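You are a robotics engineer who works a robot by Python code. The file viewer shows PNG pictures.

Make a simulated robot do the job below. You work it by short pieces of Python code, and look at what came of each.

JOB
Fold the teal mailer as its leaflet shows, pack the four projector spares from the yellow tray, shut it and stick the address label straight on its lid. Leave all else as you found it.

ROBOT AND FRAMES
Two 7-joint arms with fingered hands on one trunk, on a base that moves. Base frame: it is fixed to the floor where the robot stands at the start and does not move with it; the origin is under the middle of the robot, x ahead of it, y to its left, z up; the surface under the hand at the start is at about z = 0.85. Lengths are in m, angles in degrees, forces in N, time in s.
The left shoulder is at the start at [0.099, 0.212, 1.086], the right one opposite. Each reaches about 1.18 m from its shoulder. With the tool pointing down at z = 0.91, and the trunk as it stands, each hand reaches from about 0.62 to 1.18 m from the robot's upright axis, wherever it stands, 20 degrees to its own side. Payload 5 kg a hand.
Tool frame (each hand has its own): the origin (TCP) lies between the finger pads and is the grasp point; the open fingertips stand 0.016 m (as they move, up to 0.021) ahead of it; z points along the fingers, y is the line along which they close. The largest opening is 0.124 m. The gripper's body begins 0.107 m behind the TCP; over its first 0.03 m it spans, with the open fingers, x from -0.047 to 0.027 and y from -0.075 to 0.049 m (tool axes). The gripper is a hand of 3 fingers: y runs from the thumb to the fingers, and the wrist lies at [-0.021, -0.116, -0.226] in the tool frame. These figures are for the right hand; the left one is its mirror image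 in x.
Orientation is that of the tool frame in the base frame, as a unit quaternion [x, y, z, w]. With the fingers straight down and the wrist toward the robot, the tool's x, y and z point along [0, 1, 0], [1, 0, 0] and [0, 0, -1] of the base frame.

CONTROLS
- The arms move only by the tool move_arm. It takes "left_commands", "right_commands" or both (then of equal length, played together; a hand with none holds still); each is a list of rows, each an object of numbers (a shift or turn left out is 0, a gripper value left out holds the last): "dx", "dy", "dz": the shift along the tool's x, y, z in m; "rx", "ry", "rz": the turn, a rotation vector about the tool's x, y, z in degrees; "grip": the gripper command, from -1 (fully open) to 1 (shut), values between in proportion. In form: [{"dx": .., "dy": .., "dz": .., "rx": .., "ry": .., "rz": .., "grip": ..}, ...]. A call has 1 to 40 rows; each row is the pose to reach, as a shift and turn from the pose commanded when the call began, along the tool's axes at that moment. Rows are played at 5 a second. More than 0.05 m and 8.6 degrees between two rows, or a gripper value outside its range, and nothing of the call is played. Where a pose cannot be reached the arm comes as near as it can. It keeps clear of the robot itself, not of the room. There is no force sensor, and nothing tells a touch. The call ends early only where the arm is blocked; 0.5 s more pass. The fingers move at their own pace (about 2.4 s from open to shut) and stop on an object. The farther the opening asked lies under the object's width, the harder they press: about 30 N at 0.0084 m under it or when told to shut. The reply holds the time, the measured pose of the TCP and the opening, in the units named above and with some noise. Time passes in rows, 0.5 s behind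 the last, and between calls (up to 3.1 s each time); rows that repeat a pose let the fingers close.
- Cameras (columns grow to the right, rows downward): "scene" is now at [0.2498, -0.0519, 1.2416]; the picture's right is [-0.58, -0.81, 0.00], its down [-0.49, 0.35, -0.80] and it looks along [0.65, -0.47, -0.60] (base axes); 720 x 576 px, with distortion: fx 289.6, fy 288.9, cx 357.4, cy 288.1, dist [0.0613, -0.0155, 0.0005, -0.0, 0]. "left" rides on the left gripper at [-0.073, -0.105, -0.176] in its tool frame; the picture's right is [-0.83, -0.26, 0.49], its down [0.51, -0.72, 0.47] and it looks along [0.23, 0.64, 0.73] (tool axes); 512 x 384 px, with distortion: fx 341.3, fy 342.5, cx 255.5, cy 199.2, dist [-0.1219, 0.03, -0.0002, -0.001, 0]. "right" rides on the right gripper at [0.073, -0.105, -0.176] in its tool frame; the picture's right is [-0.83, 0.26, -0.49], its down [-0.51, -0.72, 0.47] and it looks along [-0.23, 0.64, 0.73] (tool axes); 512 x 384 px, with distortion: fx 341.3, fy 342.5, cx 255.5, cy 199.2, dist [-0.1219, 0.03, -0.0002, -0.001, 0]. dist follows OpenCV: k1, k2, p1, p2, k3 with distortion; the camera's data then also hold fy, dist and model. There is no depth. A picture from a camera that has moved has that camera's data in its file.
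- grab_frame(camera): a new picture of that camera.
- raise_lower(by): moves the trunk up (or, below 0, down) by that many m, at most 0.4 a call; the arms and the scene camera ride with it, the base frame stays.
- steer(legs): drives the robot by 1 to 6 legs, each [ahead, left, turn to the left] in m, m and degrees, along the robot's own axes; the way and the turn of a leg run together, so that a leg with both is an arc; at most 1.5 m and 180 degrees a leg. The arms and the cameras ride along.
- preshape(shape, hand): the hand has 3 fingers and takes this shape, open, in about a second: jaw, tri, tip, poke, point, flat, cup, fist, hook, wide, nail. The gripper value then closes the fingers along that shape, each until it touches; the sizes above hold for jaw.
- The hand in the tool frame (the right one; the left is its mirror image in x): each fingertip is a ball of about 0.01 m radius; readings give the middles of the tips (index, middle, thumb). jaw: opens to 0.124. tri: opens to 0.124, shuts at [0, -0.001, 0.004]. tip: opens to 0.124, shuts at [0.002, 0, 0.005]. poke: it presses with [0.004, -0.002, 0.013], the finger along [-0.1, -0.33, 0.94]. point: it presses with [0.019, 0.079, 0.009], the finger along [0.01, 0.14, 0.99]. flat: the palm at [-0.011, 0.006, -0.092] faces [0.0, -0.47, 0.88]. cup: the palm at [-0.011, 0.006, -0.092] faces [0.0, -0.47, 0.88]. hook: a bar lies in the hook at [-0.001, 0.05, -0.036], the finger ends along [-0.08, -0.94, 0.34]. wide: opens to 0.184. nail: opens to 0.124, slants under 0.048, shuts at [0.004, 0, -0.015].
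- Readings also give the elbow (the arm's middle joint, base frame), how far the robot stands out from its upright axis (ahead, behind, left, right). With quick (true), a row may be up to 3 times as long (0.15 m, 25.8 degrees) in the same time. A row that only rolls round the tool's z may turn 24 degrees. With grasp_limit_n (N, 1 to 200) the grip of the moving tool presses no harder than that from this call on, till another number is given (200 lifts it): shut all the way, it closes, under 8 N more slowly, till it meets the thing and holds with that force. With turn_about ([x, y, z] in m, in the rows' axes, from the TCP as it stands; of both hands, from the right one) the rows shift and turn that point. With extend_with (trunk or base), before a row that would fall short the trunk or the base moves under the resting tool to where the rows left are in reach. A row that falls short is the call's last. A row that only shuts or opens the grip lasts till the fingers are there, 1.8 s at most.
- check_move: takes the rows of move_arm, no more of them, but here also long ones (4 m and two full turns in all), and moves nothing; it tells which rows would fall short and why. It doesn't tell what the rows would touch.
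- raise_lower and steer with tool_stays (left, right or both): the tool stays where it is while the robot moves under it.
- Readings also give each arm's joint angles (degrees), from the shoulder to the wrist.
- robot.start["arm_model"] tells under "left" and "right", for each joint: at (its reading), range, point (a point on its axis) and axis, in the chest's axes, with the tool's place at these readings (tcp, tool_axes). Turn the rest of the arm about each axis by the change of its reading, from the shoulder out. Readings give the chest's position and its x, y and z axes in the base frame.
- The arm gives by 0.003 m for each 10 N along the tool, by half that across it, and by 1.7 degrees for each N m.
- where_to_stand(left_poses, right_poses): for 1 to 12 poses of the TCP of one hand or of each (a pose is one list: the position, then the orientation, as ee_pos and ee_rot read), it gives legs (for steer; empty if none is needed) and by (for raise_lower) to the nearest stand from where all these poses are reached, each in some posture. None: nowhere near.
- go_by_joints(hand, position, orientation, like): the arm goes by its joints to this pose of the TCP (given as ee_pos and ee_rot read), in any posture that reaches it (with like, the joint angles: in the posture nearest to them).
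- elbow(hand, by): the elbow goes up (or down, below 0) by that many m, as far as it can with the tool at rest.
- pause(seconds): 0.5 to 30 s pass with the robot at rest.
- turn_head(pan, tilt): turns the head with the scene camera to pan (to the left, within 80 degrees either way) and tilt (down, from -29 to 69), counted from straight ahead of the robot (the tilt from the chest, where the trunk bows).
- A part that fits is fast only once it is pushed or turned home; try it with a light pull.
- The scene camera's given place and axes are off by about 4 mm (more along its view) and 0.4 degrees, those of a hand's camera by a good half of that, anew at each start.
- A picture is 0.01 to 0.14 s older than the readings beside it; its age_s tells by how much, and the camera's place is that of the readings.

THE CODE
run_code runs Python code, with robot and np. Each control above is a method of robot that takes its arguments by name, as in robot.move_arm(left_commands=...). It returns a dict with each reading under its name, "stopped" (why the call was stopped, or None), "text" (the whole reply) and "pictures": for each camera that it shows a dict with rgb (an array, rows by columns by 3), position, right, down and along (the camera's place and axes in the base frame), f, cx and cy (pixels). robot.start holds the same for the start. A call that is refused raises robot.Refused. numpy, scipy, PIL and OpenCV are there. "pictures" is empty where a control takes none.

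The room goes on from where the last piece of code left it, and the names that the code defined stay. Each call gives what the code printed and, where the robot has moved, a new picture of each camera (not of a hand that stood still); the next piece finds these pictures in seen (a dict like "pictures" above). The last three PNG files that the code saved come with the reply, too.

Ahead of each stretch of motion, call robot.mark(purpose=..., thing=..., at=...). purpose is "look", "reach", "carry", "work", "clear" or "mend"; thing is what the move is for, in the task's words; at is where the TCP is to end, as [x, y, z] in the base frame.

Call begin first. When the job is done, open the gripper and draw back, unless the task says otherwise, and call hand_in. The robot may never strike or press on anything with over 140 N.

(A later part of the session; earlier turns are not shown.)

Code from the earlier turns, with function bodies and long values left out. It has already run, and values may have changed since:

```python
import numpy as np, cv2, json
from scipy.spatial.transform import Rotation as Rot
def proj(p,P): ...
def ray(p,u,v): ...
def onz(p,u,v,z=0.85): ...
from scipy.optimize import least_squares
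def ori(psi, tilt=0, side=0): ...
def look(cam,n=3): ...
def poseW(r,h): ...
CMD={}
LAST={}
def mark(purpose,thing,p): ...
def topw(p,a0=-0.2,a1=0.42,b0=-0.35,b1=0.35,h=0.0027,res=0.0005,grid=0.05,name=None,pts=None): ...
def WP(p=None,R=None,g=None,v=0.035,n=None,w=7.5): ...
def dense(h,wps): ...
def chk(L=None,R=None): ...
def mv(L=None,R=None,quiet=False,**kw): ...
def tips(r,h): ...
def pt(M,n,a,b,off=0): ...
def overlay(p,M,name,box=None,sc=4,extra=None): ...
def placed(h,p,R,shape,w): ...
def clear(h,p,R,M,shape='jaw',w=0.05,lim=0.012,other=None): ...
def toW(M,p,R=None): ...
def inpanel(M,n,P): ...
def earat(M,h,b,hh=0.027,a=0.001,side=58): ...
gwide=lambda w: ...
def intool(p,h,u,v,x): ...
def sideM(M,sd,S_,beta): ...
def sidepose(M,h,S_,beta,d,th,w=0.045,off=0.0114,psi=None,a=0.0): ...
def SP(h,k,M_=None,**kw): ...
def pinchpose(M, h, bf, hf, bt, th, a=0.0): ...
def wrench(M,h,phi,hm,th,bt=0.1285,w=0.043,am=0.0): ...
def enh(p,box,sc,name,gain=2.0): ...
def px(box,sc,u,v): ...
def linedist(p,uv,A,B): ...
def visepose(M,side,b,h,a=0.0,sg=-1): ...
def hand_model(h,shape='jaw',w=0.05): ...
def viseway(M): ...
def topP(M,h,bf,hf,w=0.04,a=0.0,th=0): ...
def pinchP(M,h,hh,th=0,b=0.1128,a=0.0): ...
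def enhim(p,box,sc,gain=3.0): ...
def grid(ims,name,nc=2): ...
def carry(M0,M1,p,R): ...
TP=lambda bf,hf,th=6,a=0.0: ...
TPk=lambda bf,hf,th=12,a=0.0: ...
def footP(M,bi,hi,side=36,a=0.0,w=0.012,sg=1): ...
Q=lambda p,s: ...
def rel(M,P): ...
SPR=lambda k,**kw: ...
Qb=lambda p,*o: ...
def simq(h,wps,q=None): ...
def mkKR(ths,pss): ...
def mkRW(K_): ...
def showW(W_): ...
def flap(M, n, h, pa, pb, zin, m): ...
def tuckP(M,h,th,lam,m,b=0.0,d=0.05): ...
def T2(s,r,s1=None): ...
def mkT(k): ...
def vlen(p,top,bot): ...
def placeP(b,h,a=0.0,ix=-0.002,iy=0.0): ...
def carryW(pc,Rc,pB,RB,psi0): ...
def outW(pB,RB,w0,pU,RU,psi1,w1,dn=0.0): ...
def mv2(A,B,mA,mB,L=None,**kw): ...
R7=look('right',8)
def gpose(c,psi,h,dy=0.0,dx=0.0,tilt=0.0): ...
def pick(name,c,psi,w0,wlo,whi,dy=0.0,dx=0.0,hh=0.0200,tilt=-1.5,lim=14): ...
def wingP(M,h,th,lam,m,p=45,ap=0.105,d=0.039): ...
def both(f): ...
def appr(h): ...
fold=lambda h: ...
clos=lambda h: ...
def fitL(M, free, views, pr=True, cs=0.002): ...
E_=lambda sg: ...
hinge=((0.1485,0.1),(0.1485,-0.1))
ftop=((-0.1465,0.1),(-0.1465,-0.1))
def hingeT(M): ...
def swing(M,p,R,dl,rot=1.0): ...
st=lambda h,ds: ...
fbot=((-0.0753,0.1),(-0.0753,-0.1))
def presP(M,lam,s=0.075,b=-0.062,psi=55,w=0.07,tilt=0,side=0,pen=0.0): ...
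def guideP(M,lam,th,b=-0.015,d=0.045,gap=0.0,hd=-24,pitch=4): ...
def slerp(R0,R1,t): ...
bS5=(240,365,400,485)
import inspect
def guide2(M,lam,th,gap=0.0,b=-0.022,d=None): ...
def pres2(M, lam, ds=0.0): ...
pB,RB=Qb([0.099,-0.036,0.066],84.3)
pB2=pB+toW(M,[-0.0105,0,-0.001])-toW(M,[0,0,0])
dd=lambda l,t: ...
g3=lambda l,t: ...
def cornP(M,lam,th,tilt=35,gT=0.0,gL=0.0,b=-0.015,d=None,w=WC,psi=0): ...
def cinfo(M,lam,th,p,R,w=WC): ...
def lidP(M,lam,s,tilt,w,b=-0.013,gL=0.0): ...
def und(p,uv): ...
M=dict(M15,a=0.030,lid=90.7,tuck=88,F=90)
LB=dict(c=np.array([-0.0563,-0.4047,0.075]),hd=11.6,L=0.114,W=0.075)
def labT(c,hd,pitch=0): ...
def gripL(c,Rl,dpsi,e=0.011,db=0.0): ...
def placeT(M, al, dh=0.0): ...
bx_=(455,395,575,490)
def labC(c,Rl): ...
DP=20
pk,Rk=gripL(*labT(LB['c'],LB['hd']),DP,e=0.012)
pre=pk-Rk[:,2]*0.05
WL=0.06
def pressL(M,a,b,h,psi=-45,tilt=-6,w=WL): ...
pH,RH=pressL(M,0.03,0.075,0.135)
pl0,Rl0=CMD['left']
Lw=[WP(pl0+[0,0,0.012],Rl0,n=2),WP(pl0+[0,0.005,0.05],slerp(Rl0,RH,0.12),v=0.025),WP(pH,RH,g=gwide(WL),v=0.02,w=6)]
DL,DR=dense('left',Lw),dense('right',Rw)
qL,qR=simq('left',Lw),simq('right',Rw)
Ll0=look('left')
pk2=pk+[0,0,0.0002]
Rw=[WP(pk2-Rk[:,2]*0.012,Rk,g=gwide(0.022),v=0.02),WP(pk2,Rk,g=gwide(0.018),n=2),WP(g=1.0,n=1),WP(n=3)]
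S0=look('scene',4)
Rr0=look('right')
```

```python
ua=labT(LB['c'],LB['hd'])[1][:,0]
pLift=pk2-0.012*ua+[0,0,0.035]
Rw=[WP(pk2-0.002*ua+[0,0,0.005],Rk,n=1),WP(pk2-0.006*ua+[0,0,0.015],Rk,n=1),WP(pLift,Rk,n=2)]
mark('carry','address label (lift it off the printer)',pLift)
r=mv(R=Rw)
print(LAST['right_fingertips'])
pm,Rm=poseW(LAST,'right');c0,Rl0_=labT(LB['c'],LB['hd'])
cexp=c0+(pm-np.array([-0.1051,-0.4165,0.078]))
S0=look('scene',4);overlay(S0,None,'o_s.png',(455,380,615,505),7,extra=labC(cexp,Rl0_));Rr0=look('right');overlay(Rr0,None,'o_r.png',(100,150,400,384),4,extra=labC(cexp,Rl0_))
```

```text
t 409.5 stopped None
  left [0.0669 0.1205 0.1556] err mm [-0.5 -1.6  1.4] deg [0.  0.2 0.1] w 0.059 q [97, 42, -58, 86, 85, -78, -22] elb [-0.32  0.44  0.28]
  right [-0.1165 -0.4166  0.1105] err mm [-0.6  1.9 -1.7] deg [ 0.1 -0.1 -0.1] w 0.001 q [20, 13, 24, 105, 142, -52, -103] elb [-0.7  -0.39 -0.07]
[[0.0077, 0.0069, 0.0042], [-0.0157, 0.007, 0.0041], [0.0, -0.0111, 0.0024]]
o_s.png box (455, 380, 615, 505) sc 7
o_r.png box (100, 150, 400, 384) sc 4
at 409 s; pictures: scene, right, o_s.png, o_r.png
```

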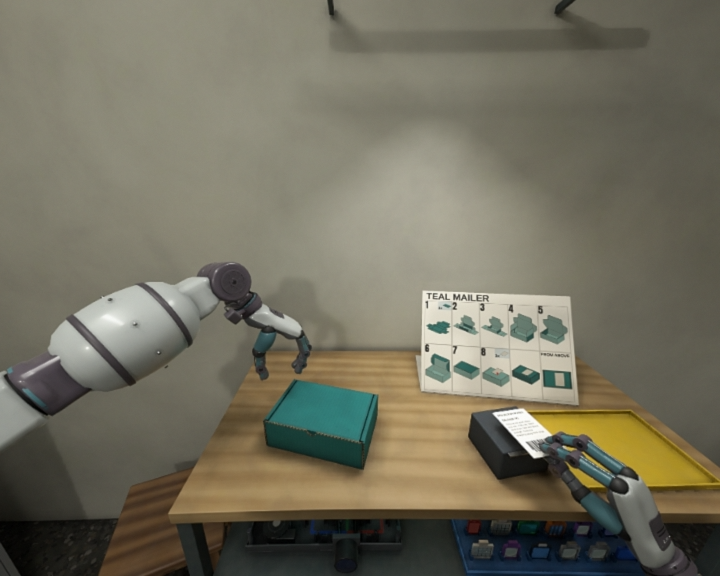

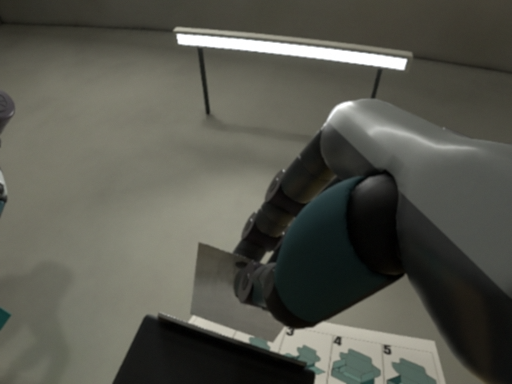

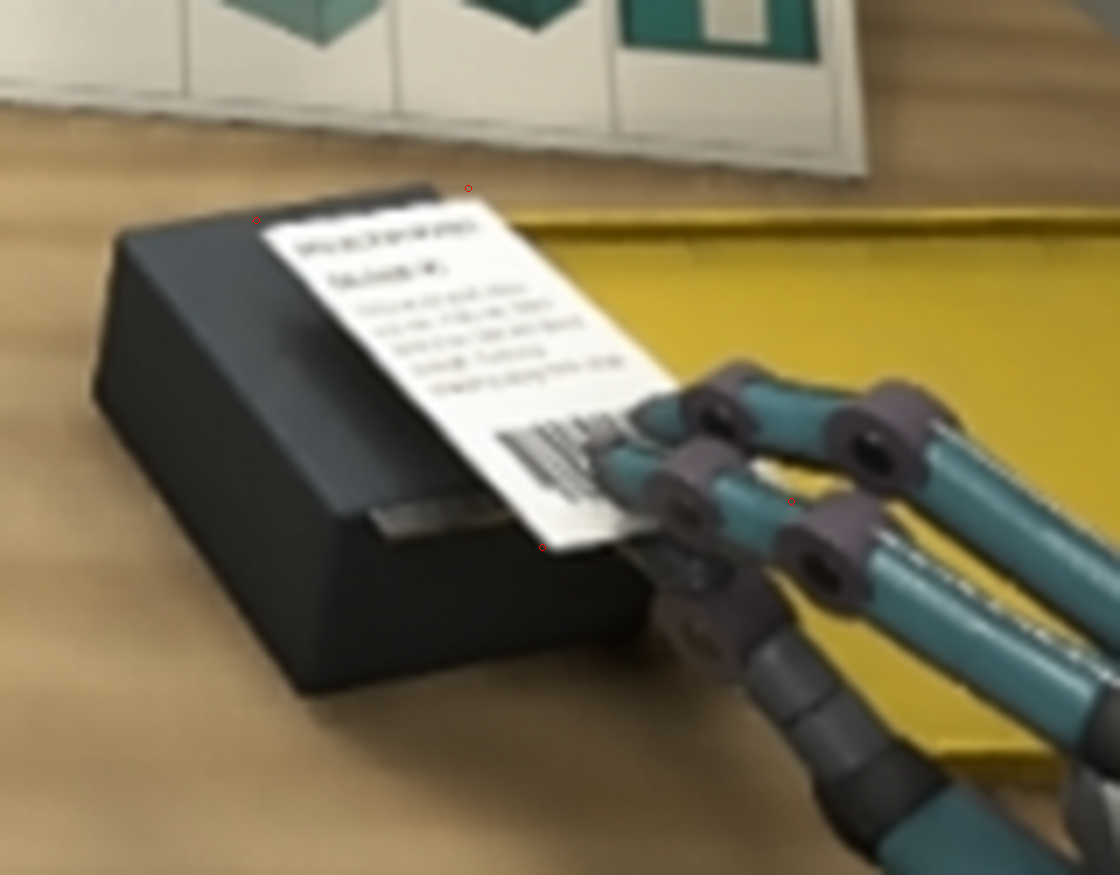

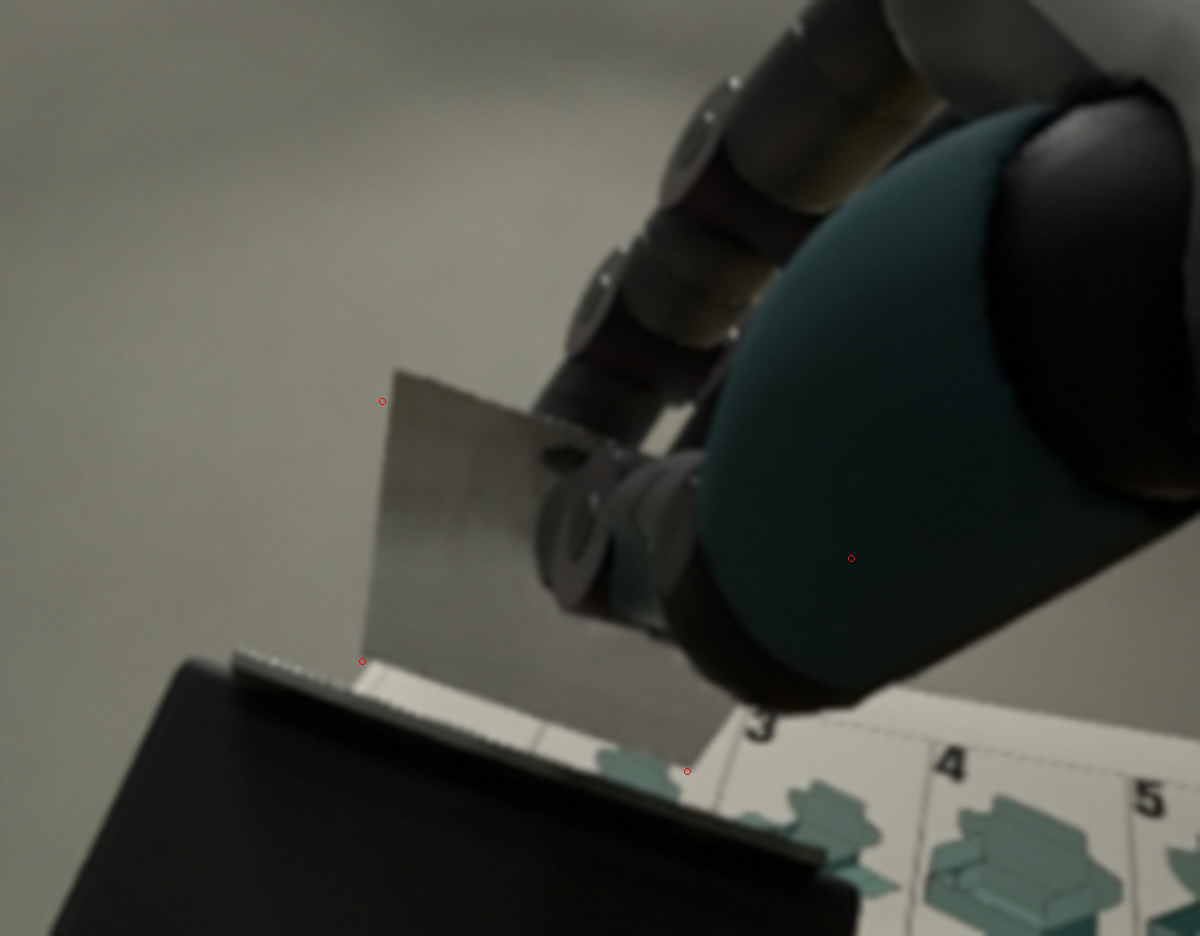

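```python
def fitLab(c0,R0,views,cs=0.002,L=None,pr=True,fixL=False):
    # obs: (sa,sb,u,v) corner, or ((sa,sb),(sa,sb),u,v) point on an edge
    def rs(x):
        c=c0+x[:3];R=R0@Rot.from_rotvec(x[3:6]).as_matrix();Ln=LB['L']+(0 if fixL else x[6]);out=[]
        for j,(p,box,sc,obs) in enumerate(views):
            d=x[7+3*j:10+3*j];C=lambda s:c+R@[s[0]*Ln/2,s[1]*LB['W']/2,0]+d
            for o in obs:
                uv=np.array(o[2:4])/sc+box[:2]-.5
                if np.isscalar(o[0]): out+=list(proj(p,C(o[:2])[None])[0]-uv)
                else:
                    n=np.cross(C(o[0])-p['position'],C(o[1])-p['position']);n/=np.linalg.norm(n);rr=ray(p,*uv);out.append(n@rr/np.linalg.norm(rr)*p['f'])
        rs.n=len(out);return np.r_[out,x[7:]/cs*0.5,x[6]/0.003*0.5,x[3:6]*0.5]
    f=least_squares(rs,np.zeros(7+3*len(views)),x_scale=[.001]*3+[.01]*3+[.001]*(1+3*len(views)))
    c=c0+f.x[:3];R=R0@Rot.from_rotvec(f.x[3:6]).as_matrix()
    if pr: print('c',c.round(4),'ypr',Rot.from_matrix(R).as_euler('ZYX',degrees=True).round(1),'dL',round(f.x[6],4),'cam',(f.x[7:]*1000).round(1),'res',f.fun[:rs.n].round(1))
    return c,R
vS=(S0,(455,380,615,505),7,[(1,1,259,232),(1,-1,480,197),(-1,1,552,552),((1,-1),(-1,-1),670,382),((-1,1),(-1,-1),640,532)])
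vR=(Rr0,(100,150,400,384),4,[(-1,1,396,369),(1,1,363,653),(1,-1,692,767),((-1,1),(-1,-1),530,412),((1,-1),(-1,-1),735,710)])
cl_,Rl_=fitLab(cexp,Rl0_,[vS,vR])
GL=(Rm.T@(cl_-pm),Rm.T@Rl_);print('in tool',GL[0].round(4),(GL[1]).round(3))
print('tips in label',((tips(LAST,'right')-cl_)@Rl_).round(4))
Ll0=look('left',4);enh(Ll0,(215,50,490,360),3.5,'e_l.png',1.3)
```

```text
c [-0.0721 -0.4052  0.1093] ypr [11.8  1.9  0.1] dL -0.0006 cam [ 0.2  0.8  0.1 -0.2 -0.8 -0.1] res [ 0.4  0.  -0.7  0.3  0.2 -0.2  0.2 -0.2 -0.  -0.4  0.1  0.2  0.2 -0.1 -0.4  0.2]
in tool [-0.0135 -0.0013  0.0438] [[-0.337  0.941 -0.012]
 [-0.036 -0.     0.999]
 [ 0.941  0.337  0.034]]
tips in label [[-0.0447  0.0066  0.0066]
 [-0.0369 -0.0155  0.007 ]
 [-0.0431 -0.0013 -0.0113]]
at 409 s; pictures: e_l.png
```

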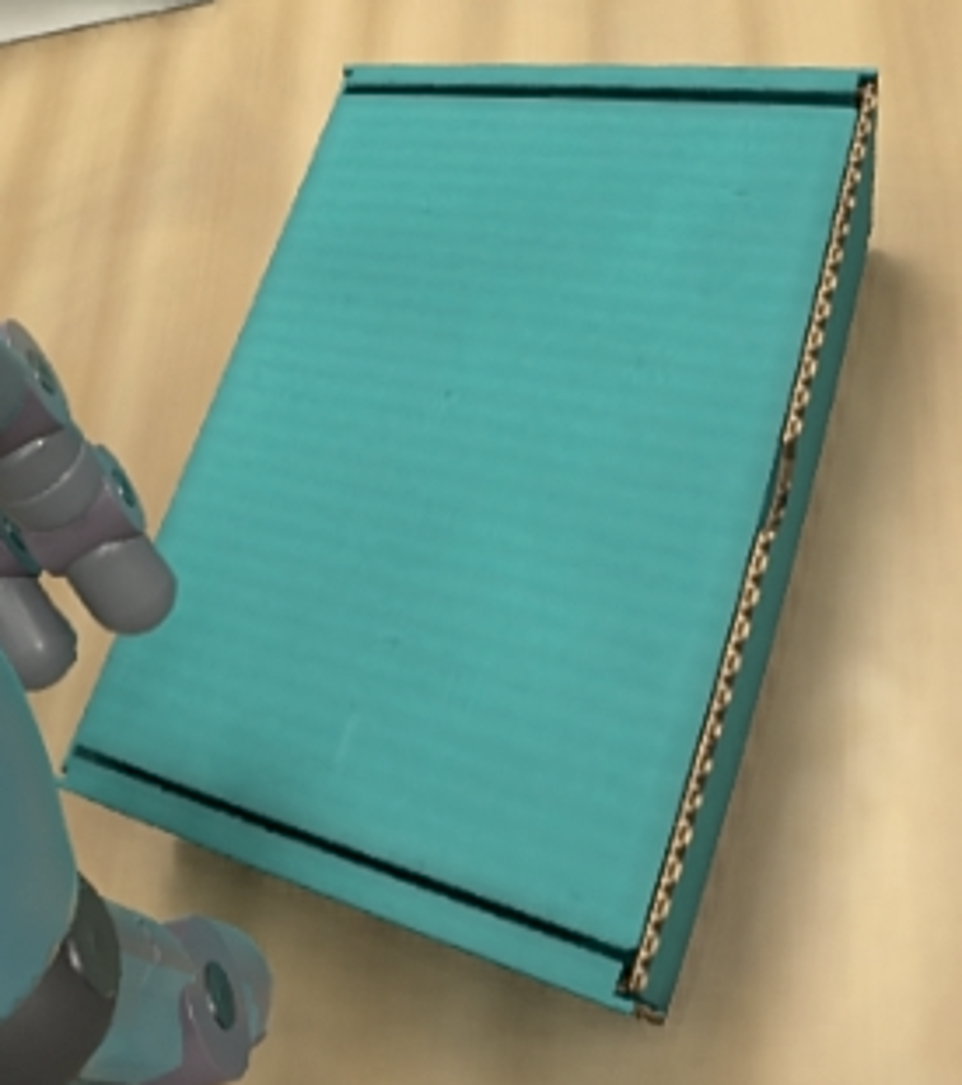

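```python
S0=look('scene',4)
bL6=(215,50,490,360)
oL=[('lid',0.292,0.1056,637,947),('lid',0.292,-0.1056,857,108),('lid',0.1485,-0.1056,342,94),('lid',0.1485,0.1056,78,743),('F',-0.1465,0.113,634,988),('F',-0.1465,-0.113,869,88),('lid',*hinge,300,183,-0.0014),('lid',*hinge,175,497,-0.0014),('F',*fbot,868,262),('F',*fbot,672,980),('F',*ftop,830,250),('F',*ftop,700,775)]
oS=[('F',-0.1465,-0.113,729,467),('F',-0.1465,0.113,154,337),('F',*ftop,560,428),('F',*ftop,300,371),('F',*fbot,200,494),('F',*fbot,715,622),('lid',0.1485,0.1056,344,91),('lid',0.1485,-0.1056,801,176)]
M16=fitL(dict(M),['a','b','yaw','lid','F'],[(S0,bS5,6,oS),(Ll0,bL6,3.5,oL)])
M=dict(M16)
AL=18
def placeT(M,al,dh=0.0,da=0,db=0,dy=0):
    far=pt(M,'lid',0.1485+0.074-LB['L']/2-0.001-da,-0.020+db,-0.0016)+[0,0,dh];Rl=labT(far,M['yaw']+dy,al)[1];return far-Rl@[LB['L']/2,0,0],Rl
def toolFor(c,Rl):
    R=Rl@GL[1].T;return c-R@GL[0],R
print('far edge',rel(M,labC(*placeT(M,AL))))
for al in (14,16,18,20):
    pp,Rp=toolFor(*placeT(M,al));print(al,rel(M,pp),clear('right',pp,Rp,M,'jaw',0.0,0.015))
ph_,Rp=toolFor(*placeT(M,AL,dh=0.015))
Rw=[WP([-0.122,-0.37,0.14],slerp(Rk,Rp,0.1),v=0.03),WP([-0.085,-0.18,0.165],slerp(Rk,Rp,0.58),v=0.045),WP(ph_+[-0.008,-0.035,0.022],slerp(Rk,Rp,0.97),v=0.04),WP(ph_,Rp,v=0.02),WP(n=1)]
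oth=placed('left',*CMD['left'],'jaw',WL)
for (p,R,g),(q,e,el) in zip(dense('right',Rw),simq('right',Rw)):
    C=labC(p+R@GL[0],R@GL[1])
    print(p.round(3),'labmin h %.3f'%C[:,2].min(),'wr',(p+R@[-.021,-.116,-.226]).round(2),q.round(),el.round(2),clear('right',p,R,M,'jaw',0,0.025,oth))
chk(R=Rw)
```

```text
{'a': 0.0299, 'b': 0.0182, 'yaw': -15.6, 'lid': 90.9, 'F': 91.6} cam mm [-0.   0.1 -1.4  0.  -0.1 -2.2] res [ 0.5  0.  -0.5 -0.   0.1  0.2 -0.1 -0.1  0.2  0.1 -0.2 -0.2 -1.1  0.3 -1.   0.   0.3 -0.4  0.   0.2  0.1 -0.1  0.  -1.  -0.9 -0.2  0.1 -2.3 -0.6
  0.6]
far edge [[ 0.058   0.0175  0.0772]
 [ 0.058  -0.0575  0.0772]
 [-0.0504 -0.0575  0.1125]
 [-0.0504  0.0175  0.1125]]
14 [-0.0418 -0.0221  0.1018] [('thumb', 'F', -9), ('thumb', 'lid', -9), ('thumb', 'tuck', -8)]
16 [-0.0409 -0.0221  0.1053] [('thumb', 'F', -5), ('thumb', 'lid', -4), ('thumb', 'tuck', -4)]
18 [-0.0399 -0.0221  0.1087] [('thumb', 'F', -1), ('thumb', 'lid', 0), ('thumb', 'tuck', 0)]
20 [-0.0387 -0.0221  0.1121] [('thumb', 'F', 4), ('thumb', 'lid', 4), ('thumb', 'tuck', 5)]
[-0.119 -0.394  0.126] labmin h 0.121 wr [-0.31 -0.53  0.01] [  19.   12.   23.  110.  140.  -47. -102.] [-0.72 -0.39 -0.08] []
[-0.122 -0.37   0.14 ] labmin h 0.134 wr [-0.31 -0.5   0.03] [  18.   11.   21.  114.  137.  -42. -101.] [-0.73 -0.38 -0.08] []
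[-0.115 -0.332  0.145] labmin h 0.136 wr [-0.31 -0.45  0.04] [  17.    9.   17.  118.  133.  -35. -102.] [-0.73 -0.36 -0.08] []
[-0.107 -0.294  0.15 ] labmin h 0.138 wr [-0.31 -0.4   0.05] [  17.    7.   12.  121.  129.  -28. -102.] [-0.73 -0.34 -0.08] []
[-0.1   -0.256  0.155] labmin h 0.140 wr [-0.31 -0.36  0.06] [  17.    6.    7.  124.  124.  -21. -103.] [-0.73 -0.33 -0.08] []
[-0.092 -0.218  0.16 ] labmin h 0.142 wr [-0.31 -0.31  0.07] [  17.    6.    1.  125.  120.  -13. -103.] [-0.73 -0.32 -0.09] []
[-0.085 -0.18   0.165] labmin h 0.145 wr [-0.31 -0.26  0.08] [  19.    6.   -6.  126.  117.   -4. -105.] [-0.72 -0.32 -0.09] []
[-0.072 -0.149  0.161] labmin h 0.139 wr [-0.3  -0.22  0.08] [  20.    4.  -10.  125.  115.    1. -107.] [-0.7  -0.3  -0.09] []
[-0.06  -0.119  0.157] labmin h 0.133 wr [-0.3  -0.18  0.08] [  22.    1.  -14.  123.  113.    5. -110.] [-0.69 -0.27 -0.09] []
[-0.047 -0.088  0.153] labmin h 0.127 wr [-0.29 -0.14  0.09] [  23.   -3.  -16.  121.  110.    7. -112.] [-0.68 -0.24 -0.09] []
[-0.035 -0.058  0.15 ] labmin h 0.121 wr [-0.28 -0.1   0.09] [  24.   -8.  -17.  119.  106.    8. -114.] [-0.68 -0.19 -0.08] []
[-0.022 -0.027  0.146] labmin h 0.115 wr [-0.27 -0.06  0.09] [  24.  -15.  -18.  115.   98.    8. -112.] [-0.67 -0.14 -0.07] []
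[-0.02  -0.016  0.138] labmin h 0.107 wr [-0.27 -0.05  0.08] [  25.  -13.  -20.  114.   89.   11. -103.] [-0.67 -0.15 -0.07] []
[-0.017 -0.004  0.131] labmin h 0.100 wr [-0.26 -0.04  0.08] [ 26. -12. -22. 112.  85.  14. -98.] [-0.66 -0.16 -0.08] [('thumb', 'F', 21), ('thumb', 'lid', 22), ('thumb', 'tuck', 22)]
[-0.014  0.008  0.124] labmin h 0.092 wr [-0.26 -0.02  0.07] [ 26. -11. -24. 110.  82.  17. -95.] [-0.65 -0.17 -0.08] [('thumb', 'F', 14), ('thumb', 'lid', 15), ('thumb', 'tuck', 15)]
[-0.014  0.008  0.124] labmin h 0.092 wr [-0.26 -0.02  0.07] [ 26. -11. -24. 110.  82.  17. -95.] [-0.65 -0.17 -0.08] [('thumb', 'F', 14), ('thumb', 'lid', 15), ('thumb', 'tuck', 15)]
16 rows: every row is in reach
right fingertips at the last pose, as now bent (base frame): [[0.728, -0.168, 0.98], [0.721, -0.191, 0.978], [0.721, -0.173, 0.963]]
at 409 s; pictures: scene
```

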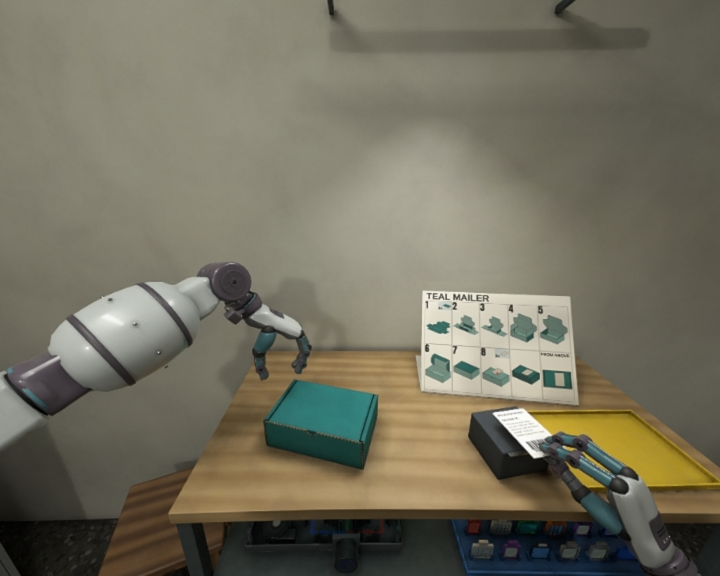

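```python
AL=21
ph_,Rp=toolFor(*placeT(M,AL,dh=0.015))
Rw=[WP([-0.122,-0.37,0.14],slerp(Rk,Rp,0.1),v=0.03),WP([-0.085,-0.18,0.165],slerp(Rk,Rp,0.58),v=0.045),WP(ph_+[-0.008,-0.035,0.020],slerp(Rk,Rp,0.97),v=0.04),WP(ph_,Rp,v=0.02),WP(n=1)]
mark('carry','address label (to its place over the lid)',ph_)
r=mv(R=Rw)
pm,Rm=poseW(LAST,'right');ce,Re=pm+Rm@GL[0],Rm@GL[1]
S0=look('scene',4);overlay(S0,M,'o_s.png',bS5,6,extra=labC(ce,Re));Ll0=look('left',4);overlay(Ll0,M,'o_l.png',bL6,3.5,extra=labC(ce,Re));Rr0=look('right');overlay(Rr0,M,'o_r.png',(100,150,400,384),4,extra=labC(ce,Re))
```

```text
t 413.2 stopped None
  left [0.067  0.1205 0.1559] err mm [-0.4 -1.6  1.7] deg [0.  0.2 0.1] w 0.059 q [97, 42, -58, 86, 85, -78, -22] elb [-0.32  0.44  0.28]
  right [-0.0117  0.0079  0.1297] err mm [1.  0.8 0.9] deg [ 0.2 -0.2  0.1] w 0.001 q [44, 12, -47, 112, 106, 49, -98] elb [-0.52 -0.35 -0.06]
o_s.png box (240, 365, 400, 485) sc 6
o_l.png box (215, 50, 490, 360) sc 3.5
o_r.png box (100, 150, 400, 384) sc 4
at 413 s; pictures: scene, right, o_s.png, o_l.png, o_r.png
```

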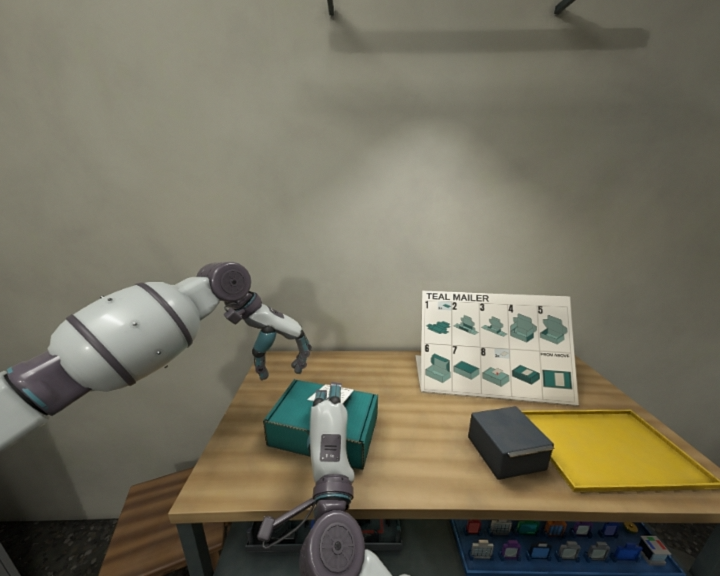

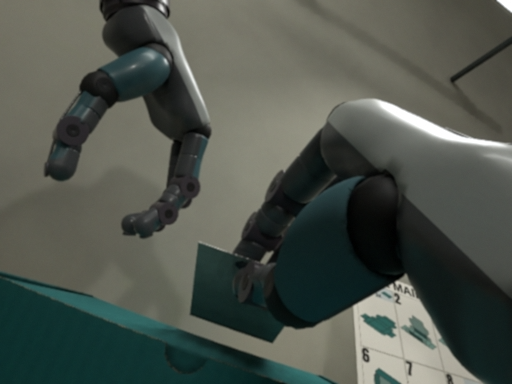

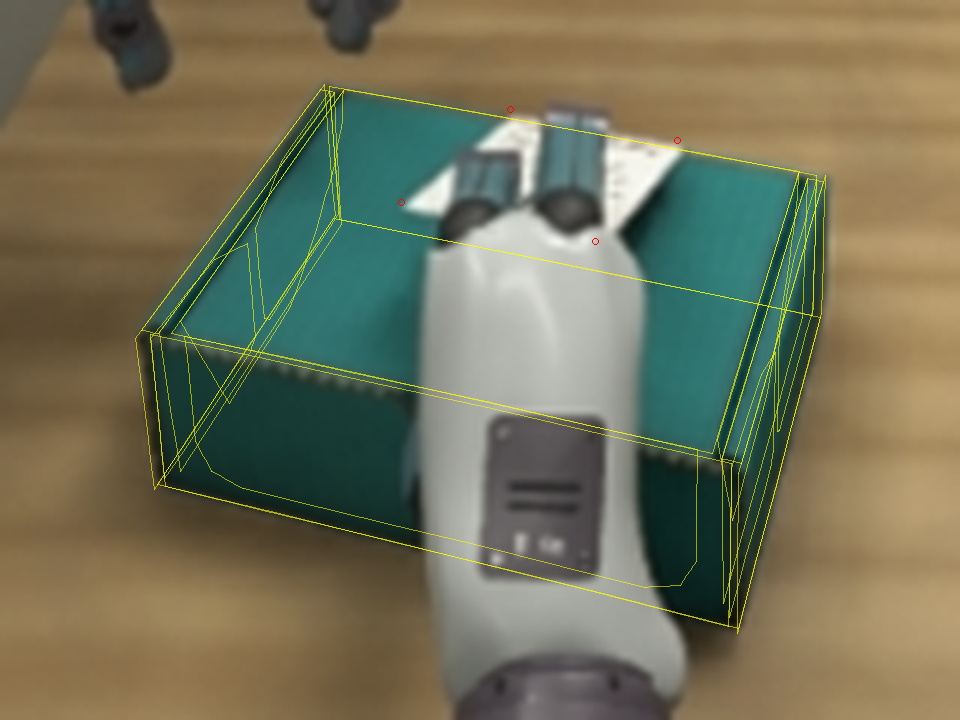

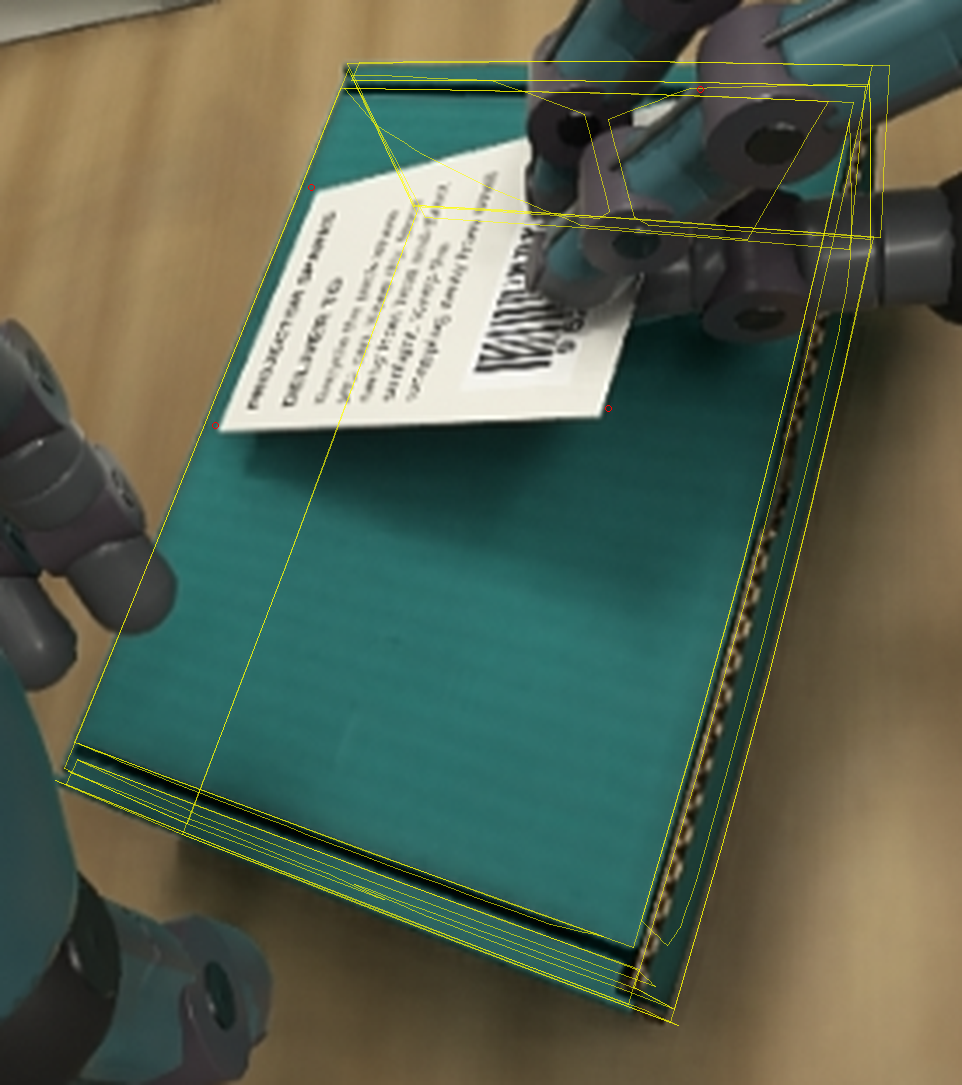

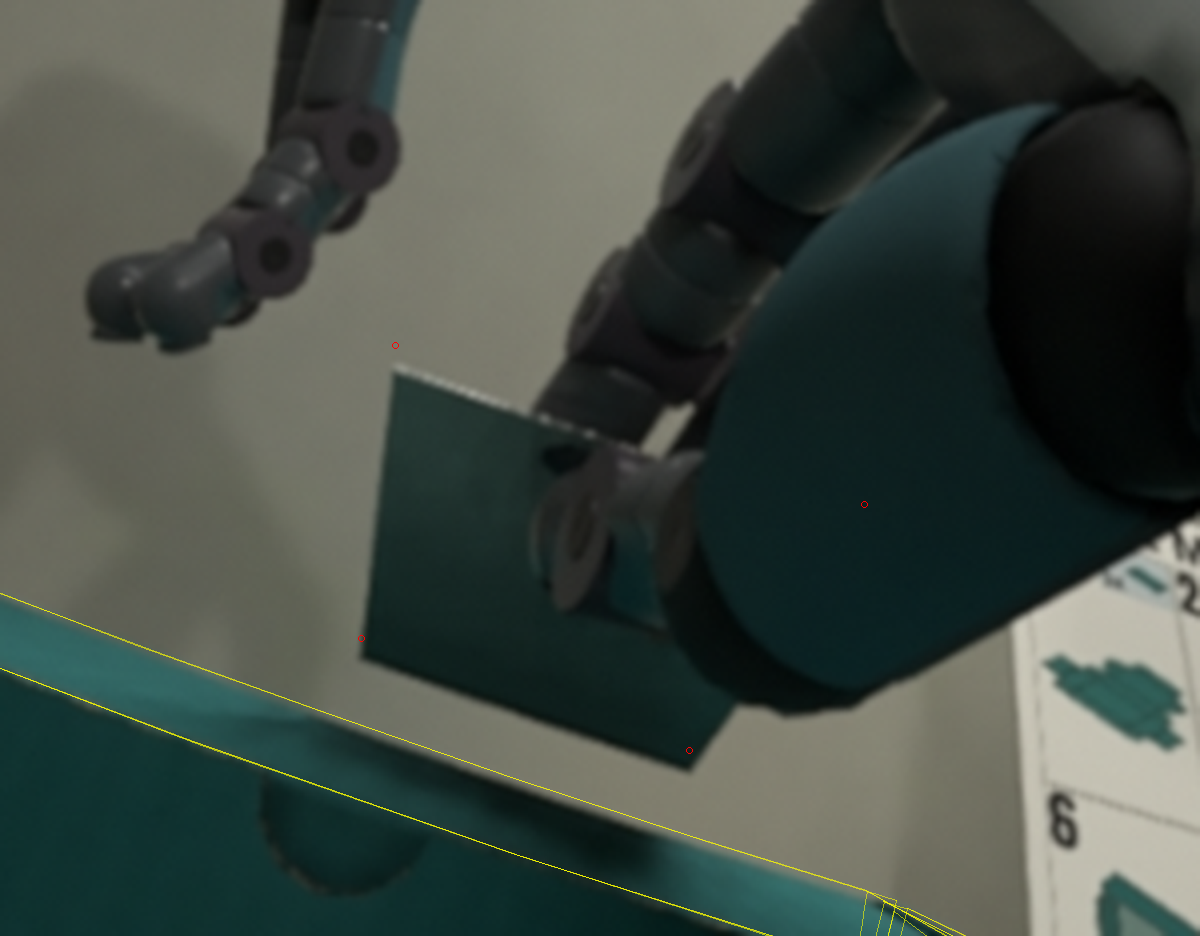

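```python
vS=(S0,bS5,6,[(-1,1,402,207),(1,1,514,117),(1,-1,686,150),((1,-1),(-1,-1),622,229)])
vL=(Ll0,bL6,3.5,[(1,1,219,432),(1,-1,314,193),(-1,1,601,416),((1,-1),(-1,-1),522,140),((-1,1),(-1,-1),635,300)])
vR=(Rr0,(100,150,400,384),4,[(-1,1,396,369),(1,1,361,657),(1,-1,692,770),((-1,1),(-1,-1),530,412),((1,-1),(-1,-1),735,710)])
cl_,Rl_=fitLab(ce,Re,[vS,vL,vR])
Qm=toW(M,[0,0,0],np.eye(3))[1]
print(rel(M,labC(cl_,Rl_)),Rot.from_matrix(Qm.T@Rl_).as_euler('ZYX',degrees=True).round(2))
print('tips in label',((tips(LAST,'right')-cl_)@Rl_).round(4))
c2,R2=fitLab(ce,Re,[vS,vL]);print(rel(M,labC(c2,R2)),Rot.from_matrix(Qm.T@R2).as_euler('ZYX',degrees=True).round(2))
print(rel(M,tips(LAST,'right')))
```

```text
c [ 0.03   -0.0025  0.1109] ypr [-15.6  21.4   0.1] dL -0.0009 cam [-0.9 -0.8  0.3  1.2  1.   0.2 -0.3 -0.2 -0.5] res [ 0.8  0.3  0.1  0.2 -0.7 -0.2 -0.6 -0.1 -0.2  0.1  0.2 -0.  -0.1 -0.1 -0.1 -0.  -0.3  0.2  0.2 -0.  -0.2 -0.3  0. ]
[[ 0.0588  0.0176  0.0901]
 [ 0.0587 -0.0574  0.09  ]
 [-0.0474 -0.0574  0.1316]
 [-0.0474  0.0176  0.1317]] [-0.01 21.41  0.08]
tips in label [[-0.0459  0.0075  0.0088]
 [-0.038  -0.0145  0.0092]
 [-0.0434 -0.0008 -0.0071]]
c [ 0.0303 -0.0025  0.1109] ypr [-15.9  21.7  -0.2] dL -0.0 cam [-1.  -0.8  0.1  1.   0.8 -0.1] res [ 0.7  0.2  0.2  0.3 -0.6 -0.1 -0.8 -0.1 -0.2  0.1  0.2 -0.  -0.   0.  -0.1]
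[[ 0.059   0.0174  0.0898]
 [ 0.0588 -0.0576  0.09  ]
 [-0.0471 -0.0571  0.1321]
 [-0.0469  0.0179  0.1319]] [-0.25 21.7  -0.16]
[[-0.0338 -0.0124  0.1358]
 [-0.0264 -0.0345  0.1333]
 [-0.0374 -0.0207  0.1201]]
at 413 s; pictures: none, as the robot has not moved
```

```python
dR=Qm@[-0.0012,0,-0.0150]
pS=CMD['right'][0]+dR
cS=cl_+dR;farS=cS+Rl_@[LB['L']/2,0,0];print(rel(M,farS))
RH2=toW(M,[0,0,0],ori(-50,-6,0))[1];idx=np.array([-0.009,WL/2+0.010,0.005])
farN=toW(M,[0.0576,-0.014,0.0775])
ballP=farN-0.012*Rl_[:,0]+0.0105*Rl_[:,2]
pPin=ballP-RH2@idx-[0,0,0.0015]
Rw=[WP(pS+[0,0,0.004],Rp,n=2),WP(pS,Rp,n=2)]
Lw=[WP(pPin+Qm@[0.002,0.02,0.028],RH2,v=0.025),WP(pPin+[0,0,0.007],RH2,n=2),WP(pPin,RH2,n=2),WP(n=1)]
oth=placed('right',pS,Rp,'jaw',0.01)
for p,R,g in dense('left',Lw):
    tp=p+np.array(LAST['left_fingertips'])@R.T
    print(rel(M,p),clear('left',p,R,M,'jaw',WL,0.02,oth),((tp-cS)@Rl_).round(3).tolist())
print(clear('right',pS,Rp,M,'jaw',0,0.02));chk(L=Lw,R=Rw)
mark('carry','address label (set its far edge on the lid and pin it)',pS)
r=mv(L=Lw,R=Rw)
S0=look('scene',4);overlay(S0,M,'o_s.png',bS5,6,extra=labC(cS,Rl_));Ll0=look('left',4);overlay(Ll0,M,'o_l.png',(150,20,512,384),3,extra=labC(cS,Rl_));Rr0=look('right');enh(Rr0,(100,150,400,384),4,'e_r.png',2.0)
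```

```text
[ 0.0575 -0.0199  0.0751]
[0.0147 0.0931 0.1474] [] [[0.013, 0.08, 0.051], [0.03, 0.096, 0.056], [-0.035, 0.143, 0.043]]
[0.0211 0.076  0.1407] [] [[0.021, 0.062, 0.046], [0.038, 0.078, 0.052], [-0.026, 0.126, 0.039]]
[0.0275 0.0589 0.134 ] [] [[0.029, 0.045, 0.042], [0.046, 0.06, 0.048], [-0.017, 0.11, 0.035]]
[0.0339 0.0418 0.1273] [] [[0.036, 0.027, 0.038], [0.055, 0.042, 0.044], [-0.008, 0.093, 0.032]]
[0.0329 0.0318 0.1168] [] [[0.039, 0.017, 0.028], [0.057, 0.032, 0.034], [-0.005, 0.083, 0.022]]
[0.0319 0.0218 0.1063] [('index', 'lid', 10), ('middle', 'K', 10), ('middle', 'lid', 10)] [[0.042, 0.007, 0.018], [0.06, 0.022, 0.024], [-0.002, 0.073, 0.011]]
[0.0319 0.0218 0.1028] [('index', 'K', 18), ('index', 'lid', 7), ('middle', 'K', 7), ('middle', 'lid', 6), ('thumb', 'lid', 17)] [[0.044, 0.007, 0.015], [0.062, 0.022, 0.02], [-0.001, 0.073, 0.008]]
[0.0319 0.0218 0.0993] [('index', 'K', 16), ('index', 'lid', 3), ('middle', 'K', 4), ('middle', 'lid', 3), ('thumb', 'lid', 13)] [[0.045, 0.007, 0.011], [0.063, 0.022, 0.017], [0.0, 0.073, 0.005]]
[0.0319 0.0218 0.0993] [('index', 'K', 16), ('index', 'lid', 3), ('middle', 'K', 4), ('middle', 'lid', 3), ('thumb', 'lid', 13)] [[0.045, 0.007, 0.011], [0.063, 0.022, 0.017], [0.0, 0.073, 0.005]]
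[('thumb', 'F', 6), ('thumb', 'lid', 6), ('thumb', 'tuck', 7)]
9 rows: every row is in reach
left fingertips at the last pose, as now bent (base frame): [[0.799, -0.217, 0.94], [0.824, -0.216, 0.94], [0.8, -0.138, 0.951]]
right fingertips at the last pose, as now bent (base frame): [[0.728, -0.168, 0.97], [0.722, -0.191, 0.967], [0.721, -0.173, 0.954]]
t 415.3 stopped None
  left [0.0656 0.0309 0.1032] err mm [-0.9  0.2  3.9] deg [-0.3  0.2  0.1] w 0.059 q [95, 35, -61, 85, 82, -74, -23] elb [-0.29  0.4   0.25]
  right [-0.0139  0.0071  0.113 ] err mm [-0.1 -0.4 -0.8] deg [ 0.1 -0.2 -0. ] w 0.0002 q [43, 13, -48, 111, 104, 49, -95] elb [-0.53 -0.35 -0.06]
o_s.png box (240, 365, 400, 485) sc 6
o_l.png box (150, 20, 512, 384) sc 3
at 415 s; pictures: scene, right, left, o_s.png, o_l.png, e_r.png
```

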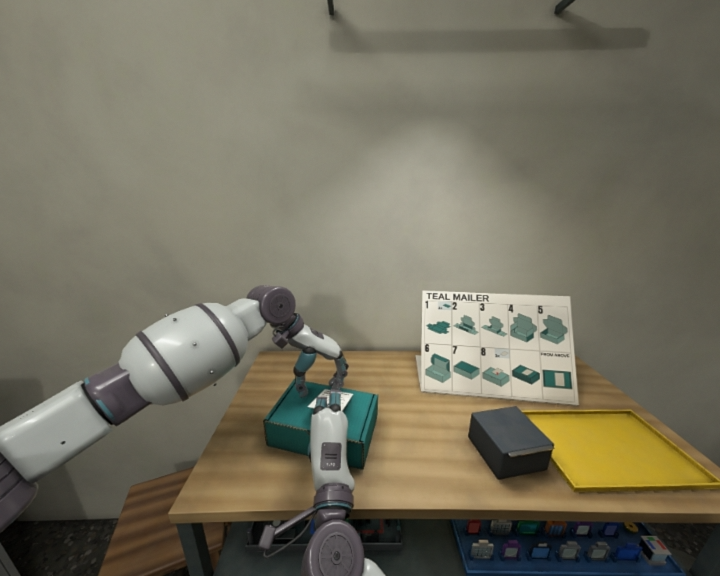

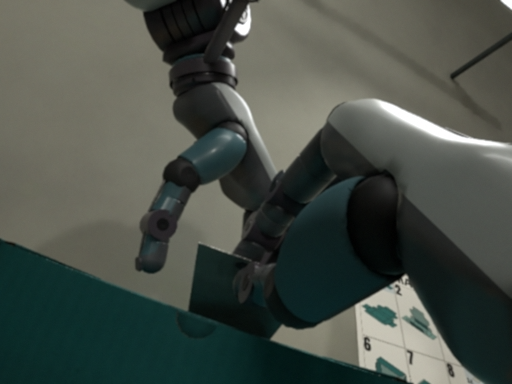

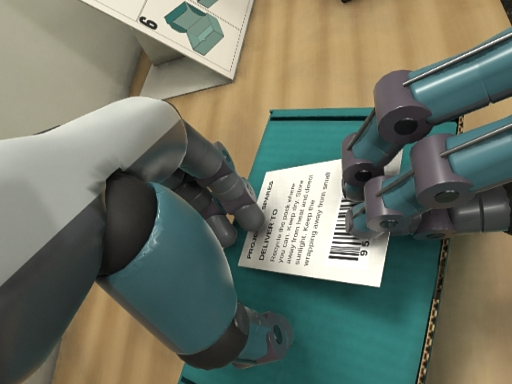

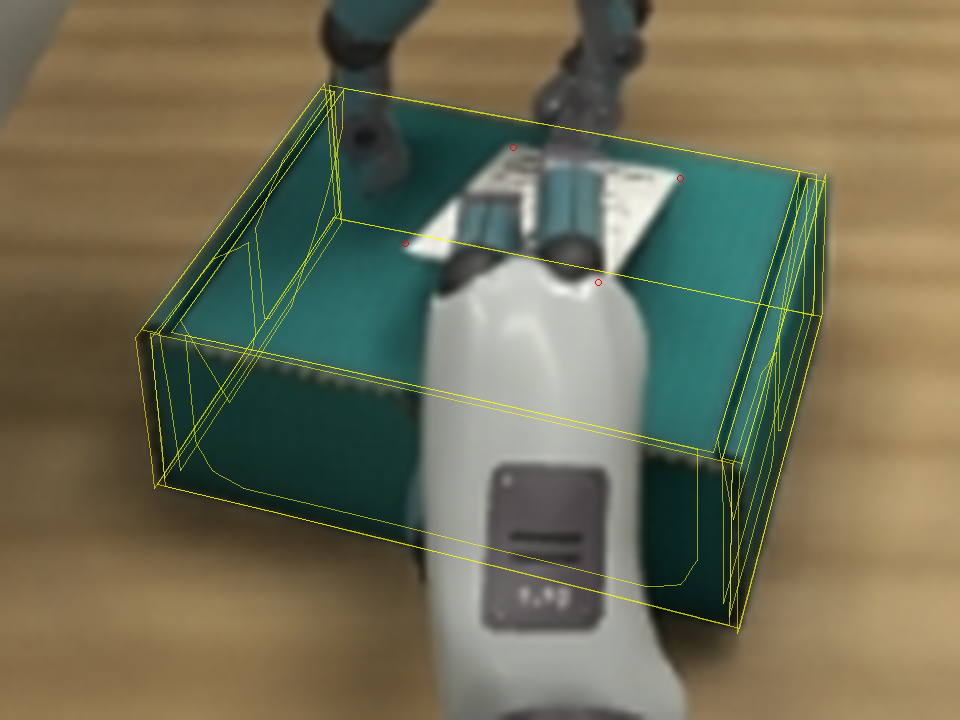

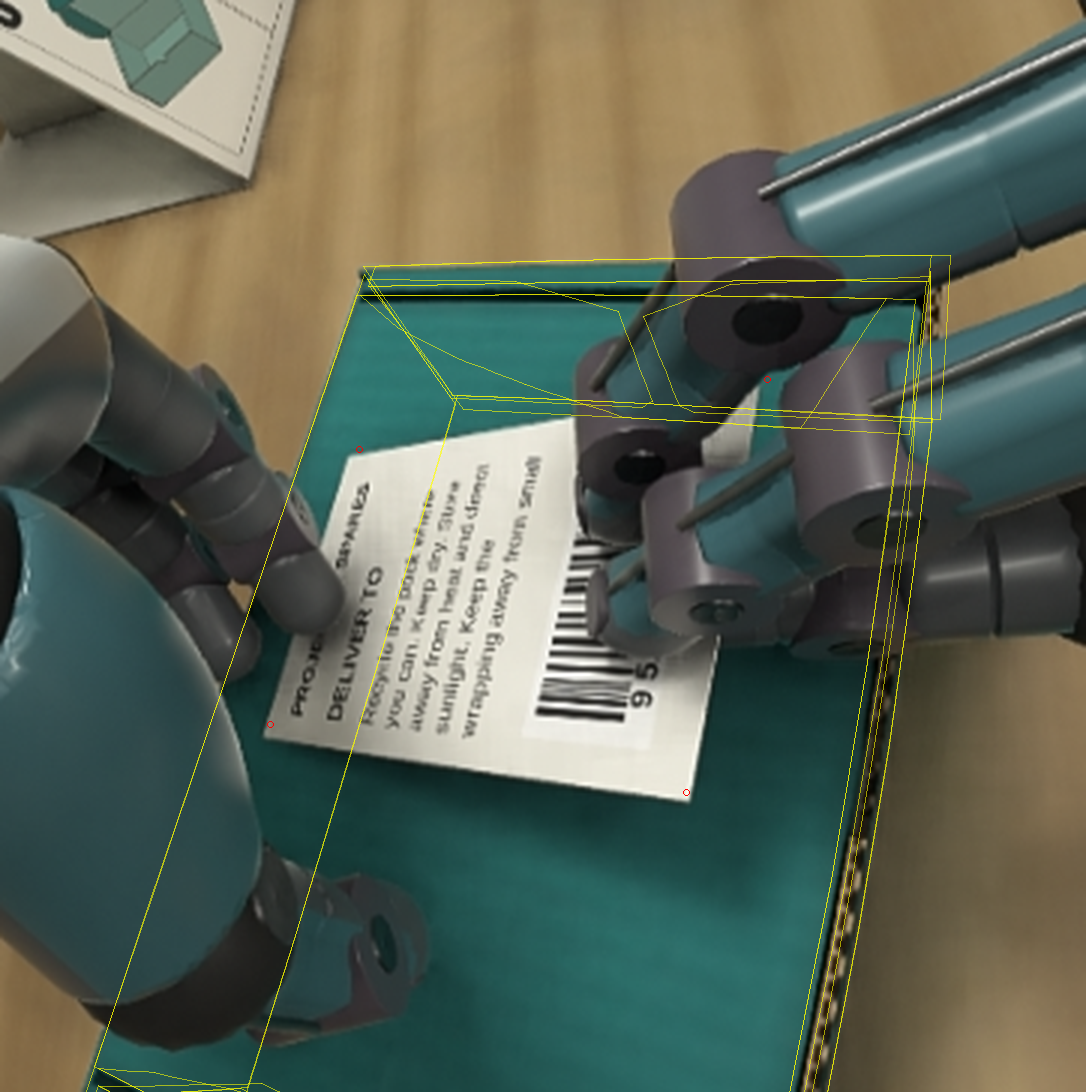

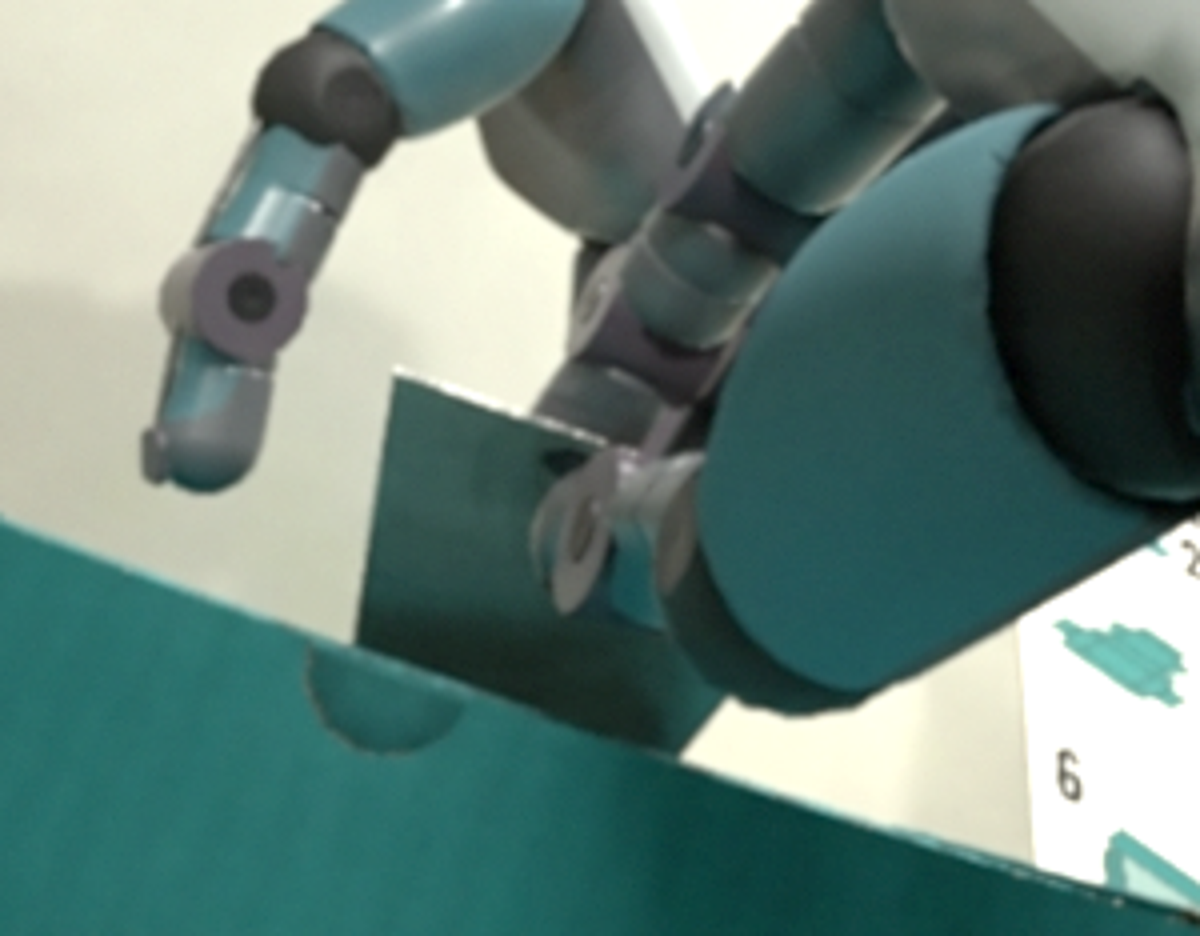

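```python
bL7=(150,20,512,384)
vS=(S0,bS5,6,[(-1,1,405,251),(1,1,514,146),(1,-1,686,178),((1,-1),(-1,-1),622,270)])
vL=(Ll0,bL7,3,[(1,1,263,738),(1,-1,349,458),(-1,1,690,801),((1,-1),(-1,-1),570,415),((-1,1),(-1,-1),718,650),((-1,1),(-1,-1),757,400)])
vR=(Rr0,(100,150,400,384),4,[(-1,1,395,369),((1,1),(-1,1),357,635),((1,-1),(-1,-1),684,750),((-1,1),(-1,-1),530,412),((1,-1),(-1,-1),722,702)])
c3,R3=fitLab(cS,Rl_,[vS,vL,vR])
print(rel(M,labC(c3,R3)),Rot.from_matrix(Qm.T@R3).as_euler('ZYX',degrees=True).round(2))
print('L tips in label',((tips(LAST,'left')-c3)@R3).round(4),rel(M,tips(LAST,'left')),LAST['left_fingertips'])
print('R tips',rel(M,tips(LAST,'right')))
```

```text
c [ 0.029  -0.0015  0.0967] ypr [-14.4  20.7  -0.4] dL -0.0004 cam [-1.8 -2.  -0.6  0.5  1.7  0.9  1.3  0.3 -0.3] res [ 0.9 -0.1 -0.1  0.5 -0.8 -0.2 -0.7  0.2 -0.3 -0.4 -0.3  0.  -0.  -0.5  0.2 -0.2  0.2 -0.4  0.2 -0.2 -0.3 -0. ]
[[ 0.0569  0.0194  0.0763]
 [ 0.0586 -0.0556  0.0768]
 [-0.048  -0.0578  0.1172]
 [-0.0498  0.0172  0.1166]] [ 1.19 20.71 -0.42]
L tips in label [[ 0.0432  0.0053  0.0136]
 [ 0.0616  0.0199  0.0193]
 [-0.0002  0.0722  0.0084]] [[ 0.0495 -0.0129  0.0941]
 [ 0.0684  0.0022  0.0929]
 [ 0.0055  0.0531  0.1041]] [[-0.0082, 0.0392, 0.0052], [0.016, 0.0399, 0.0063], [0.0006, -0.0402, 0.0031]]
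R tips [[-0.0356 -0.0138  0.1179]
 [-0.0277 -0.0349  0.1167]
 [-0.0396 -0.021   0.1029]]
at 415 s; pictures: none, as the robot has not moved
```

```python
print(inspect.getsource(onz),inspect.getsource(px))
enh(Ll0,(165,90,400,384),4,'e_l.png',1.0)
im=topw(Ll0,-0.09,0.15,-0.14,0.16,h=0.0765,res=0.0003,grid=0.05,name='t_l.png',pts=[toW(M,[a,b,0]) for a in (0.0755,0.0576,-0.0576) for b in (0.1056,0.0175,-0.0575,-0.1056)])
```

```text
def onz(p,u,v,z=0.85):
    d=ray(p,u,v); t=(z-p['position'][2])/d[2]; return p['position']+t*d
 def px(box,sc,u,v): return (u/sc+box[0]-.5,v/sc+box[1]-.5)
at 415 s; pictures: e_l.png, t_l.png
```

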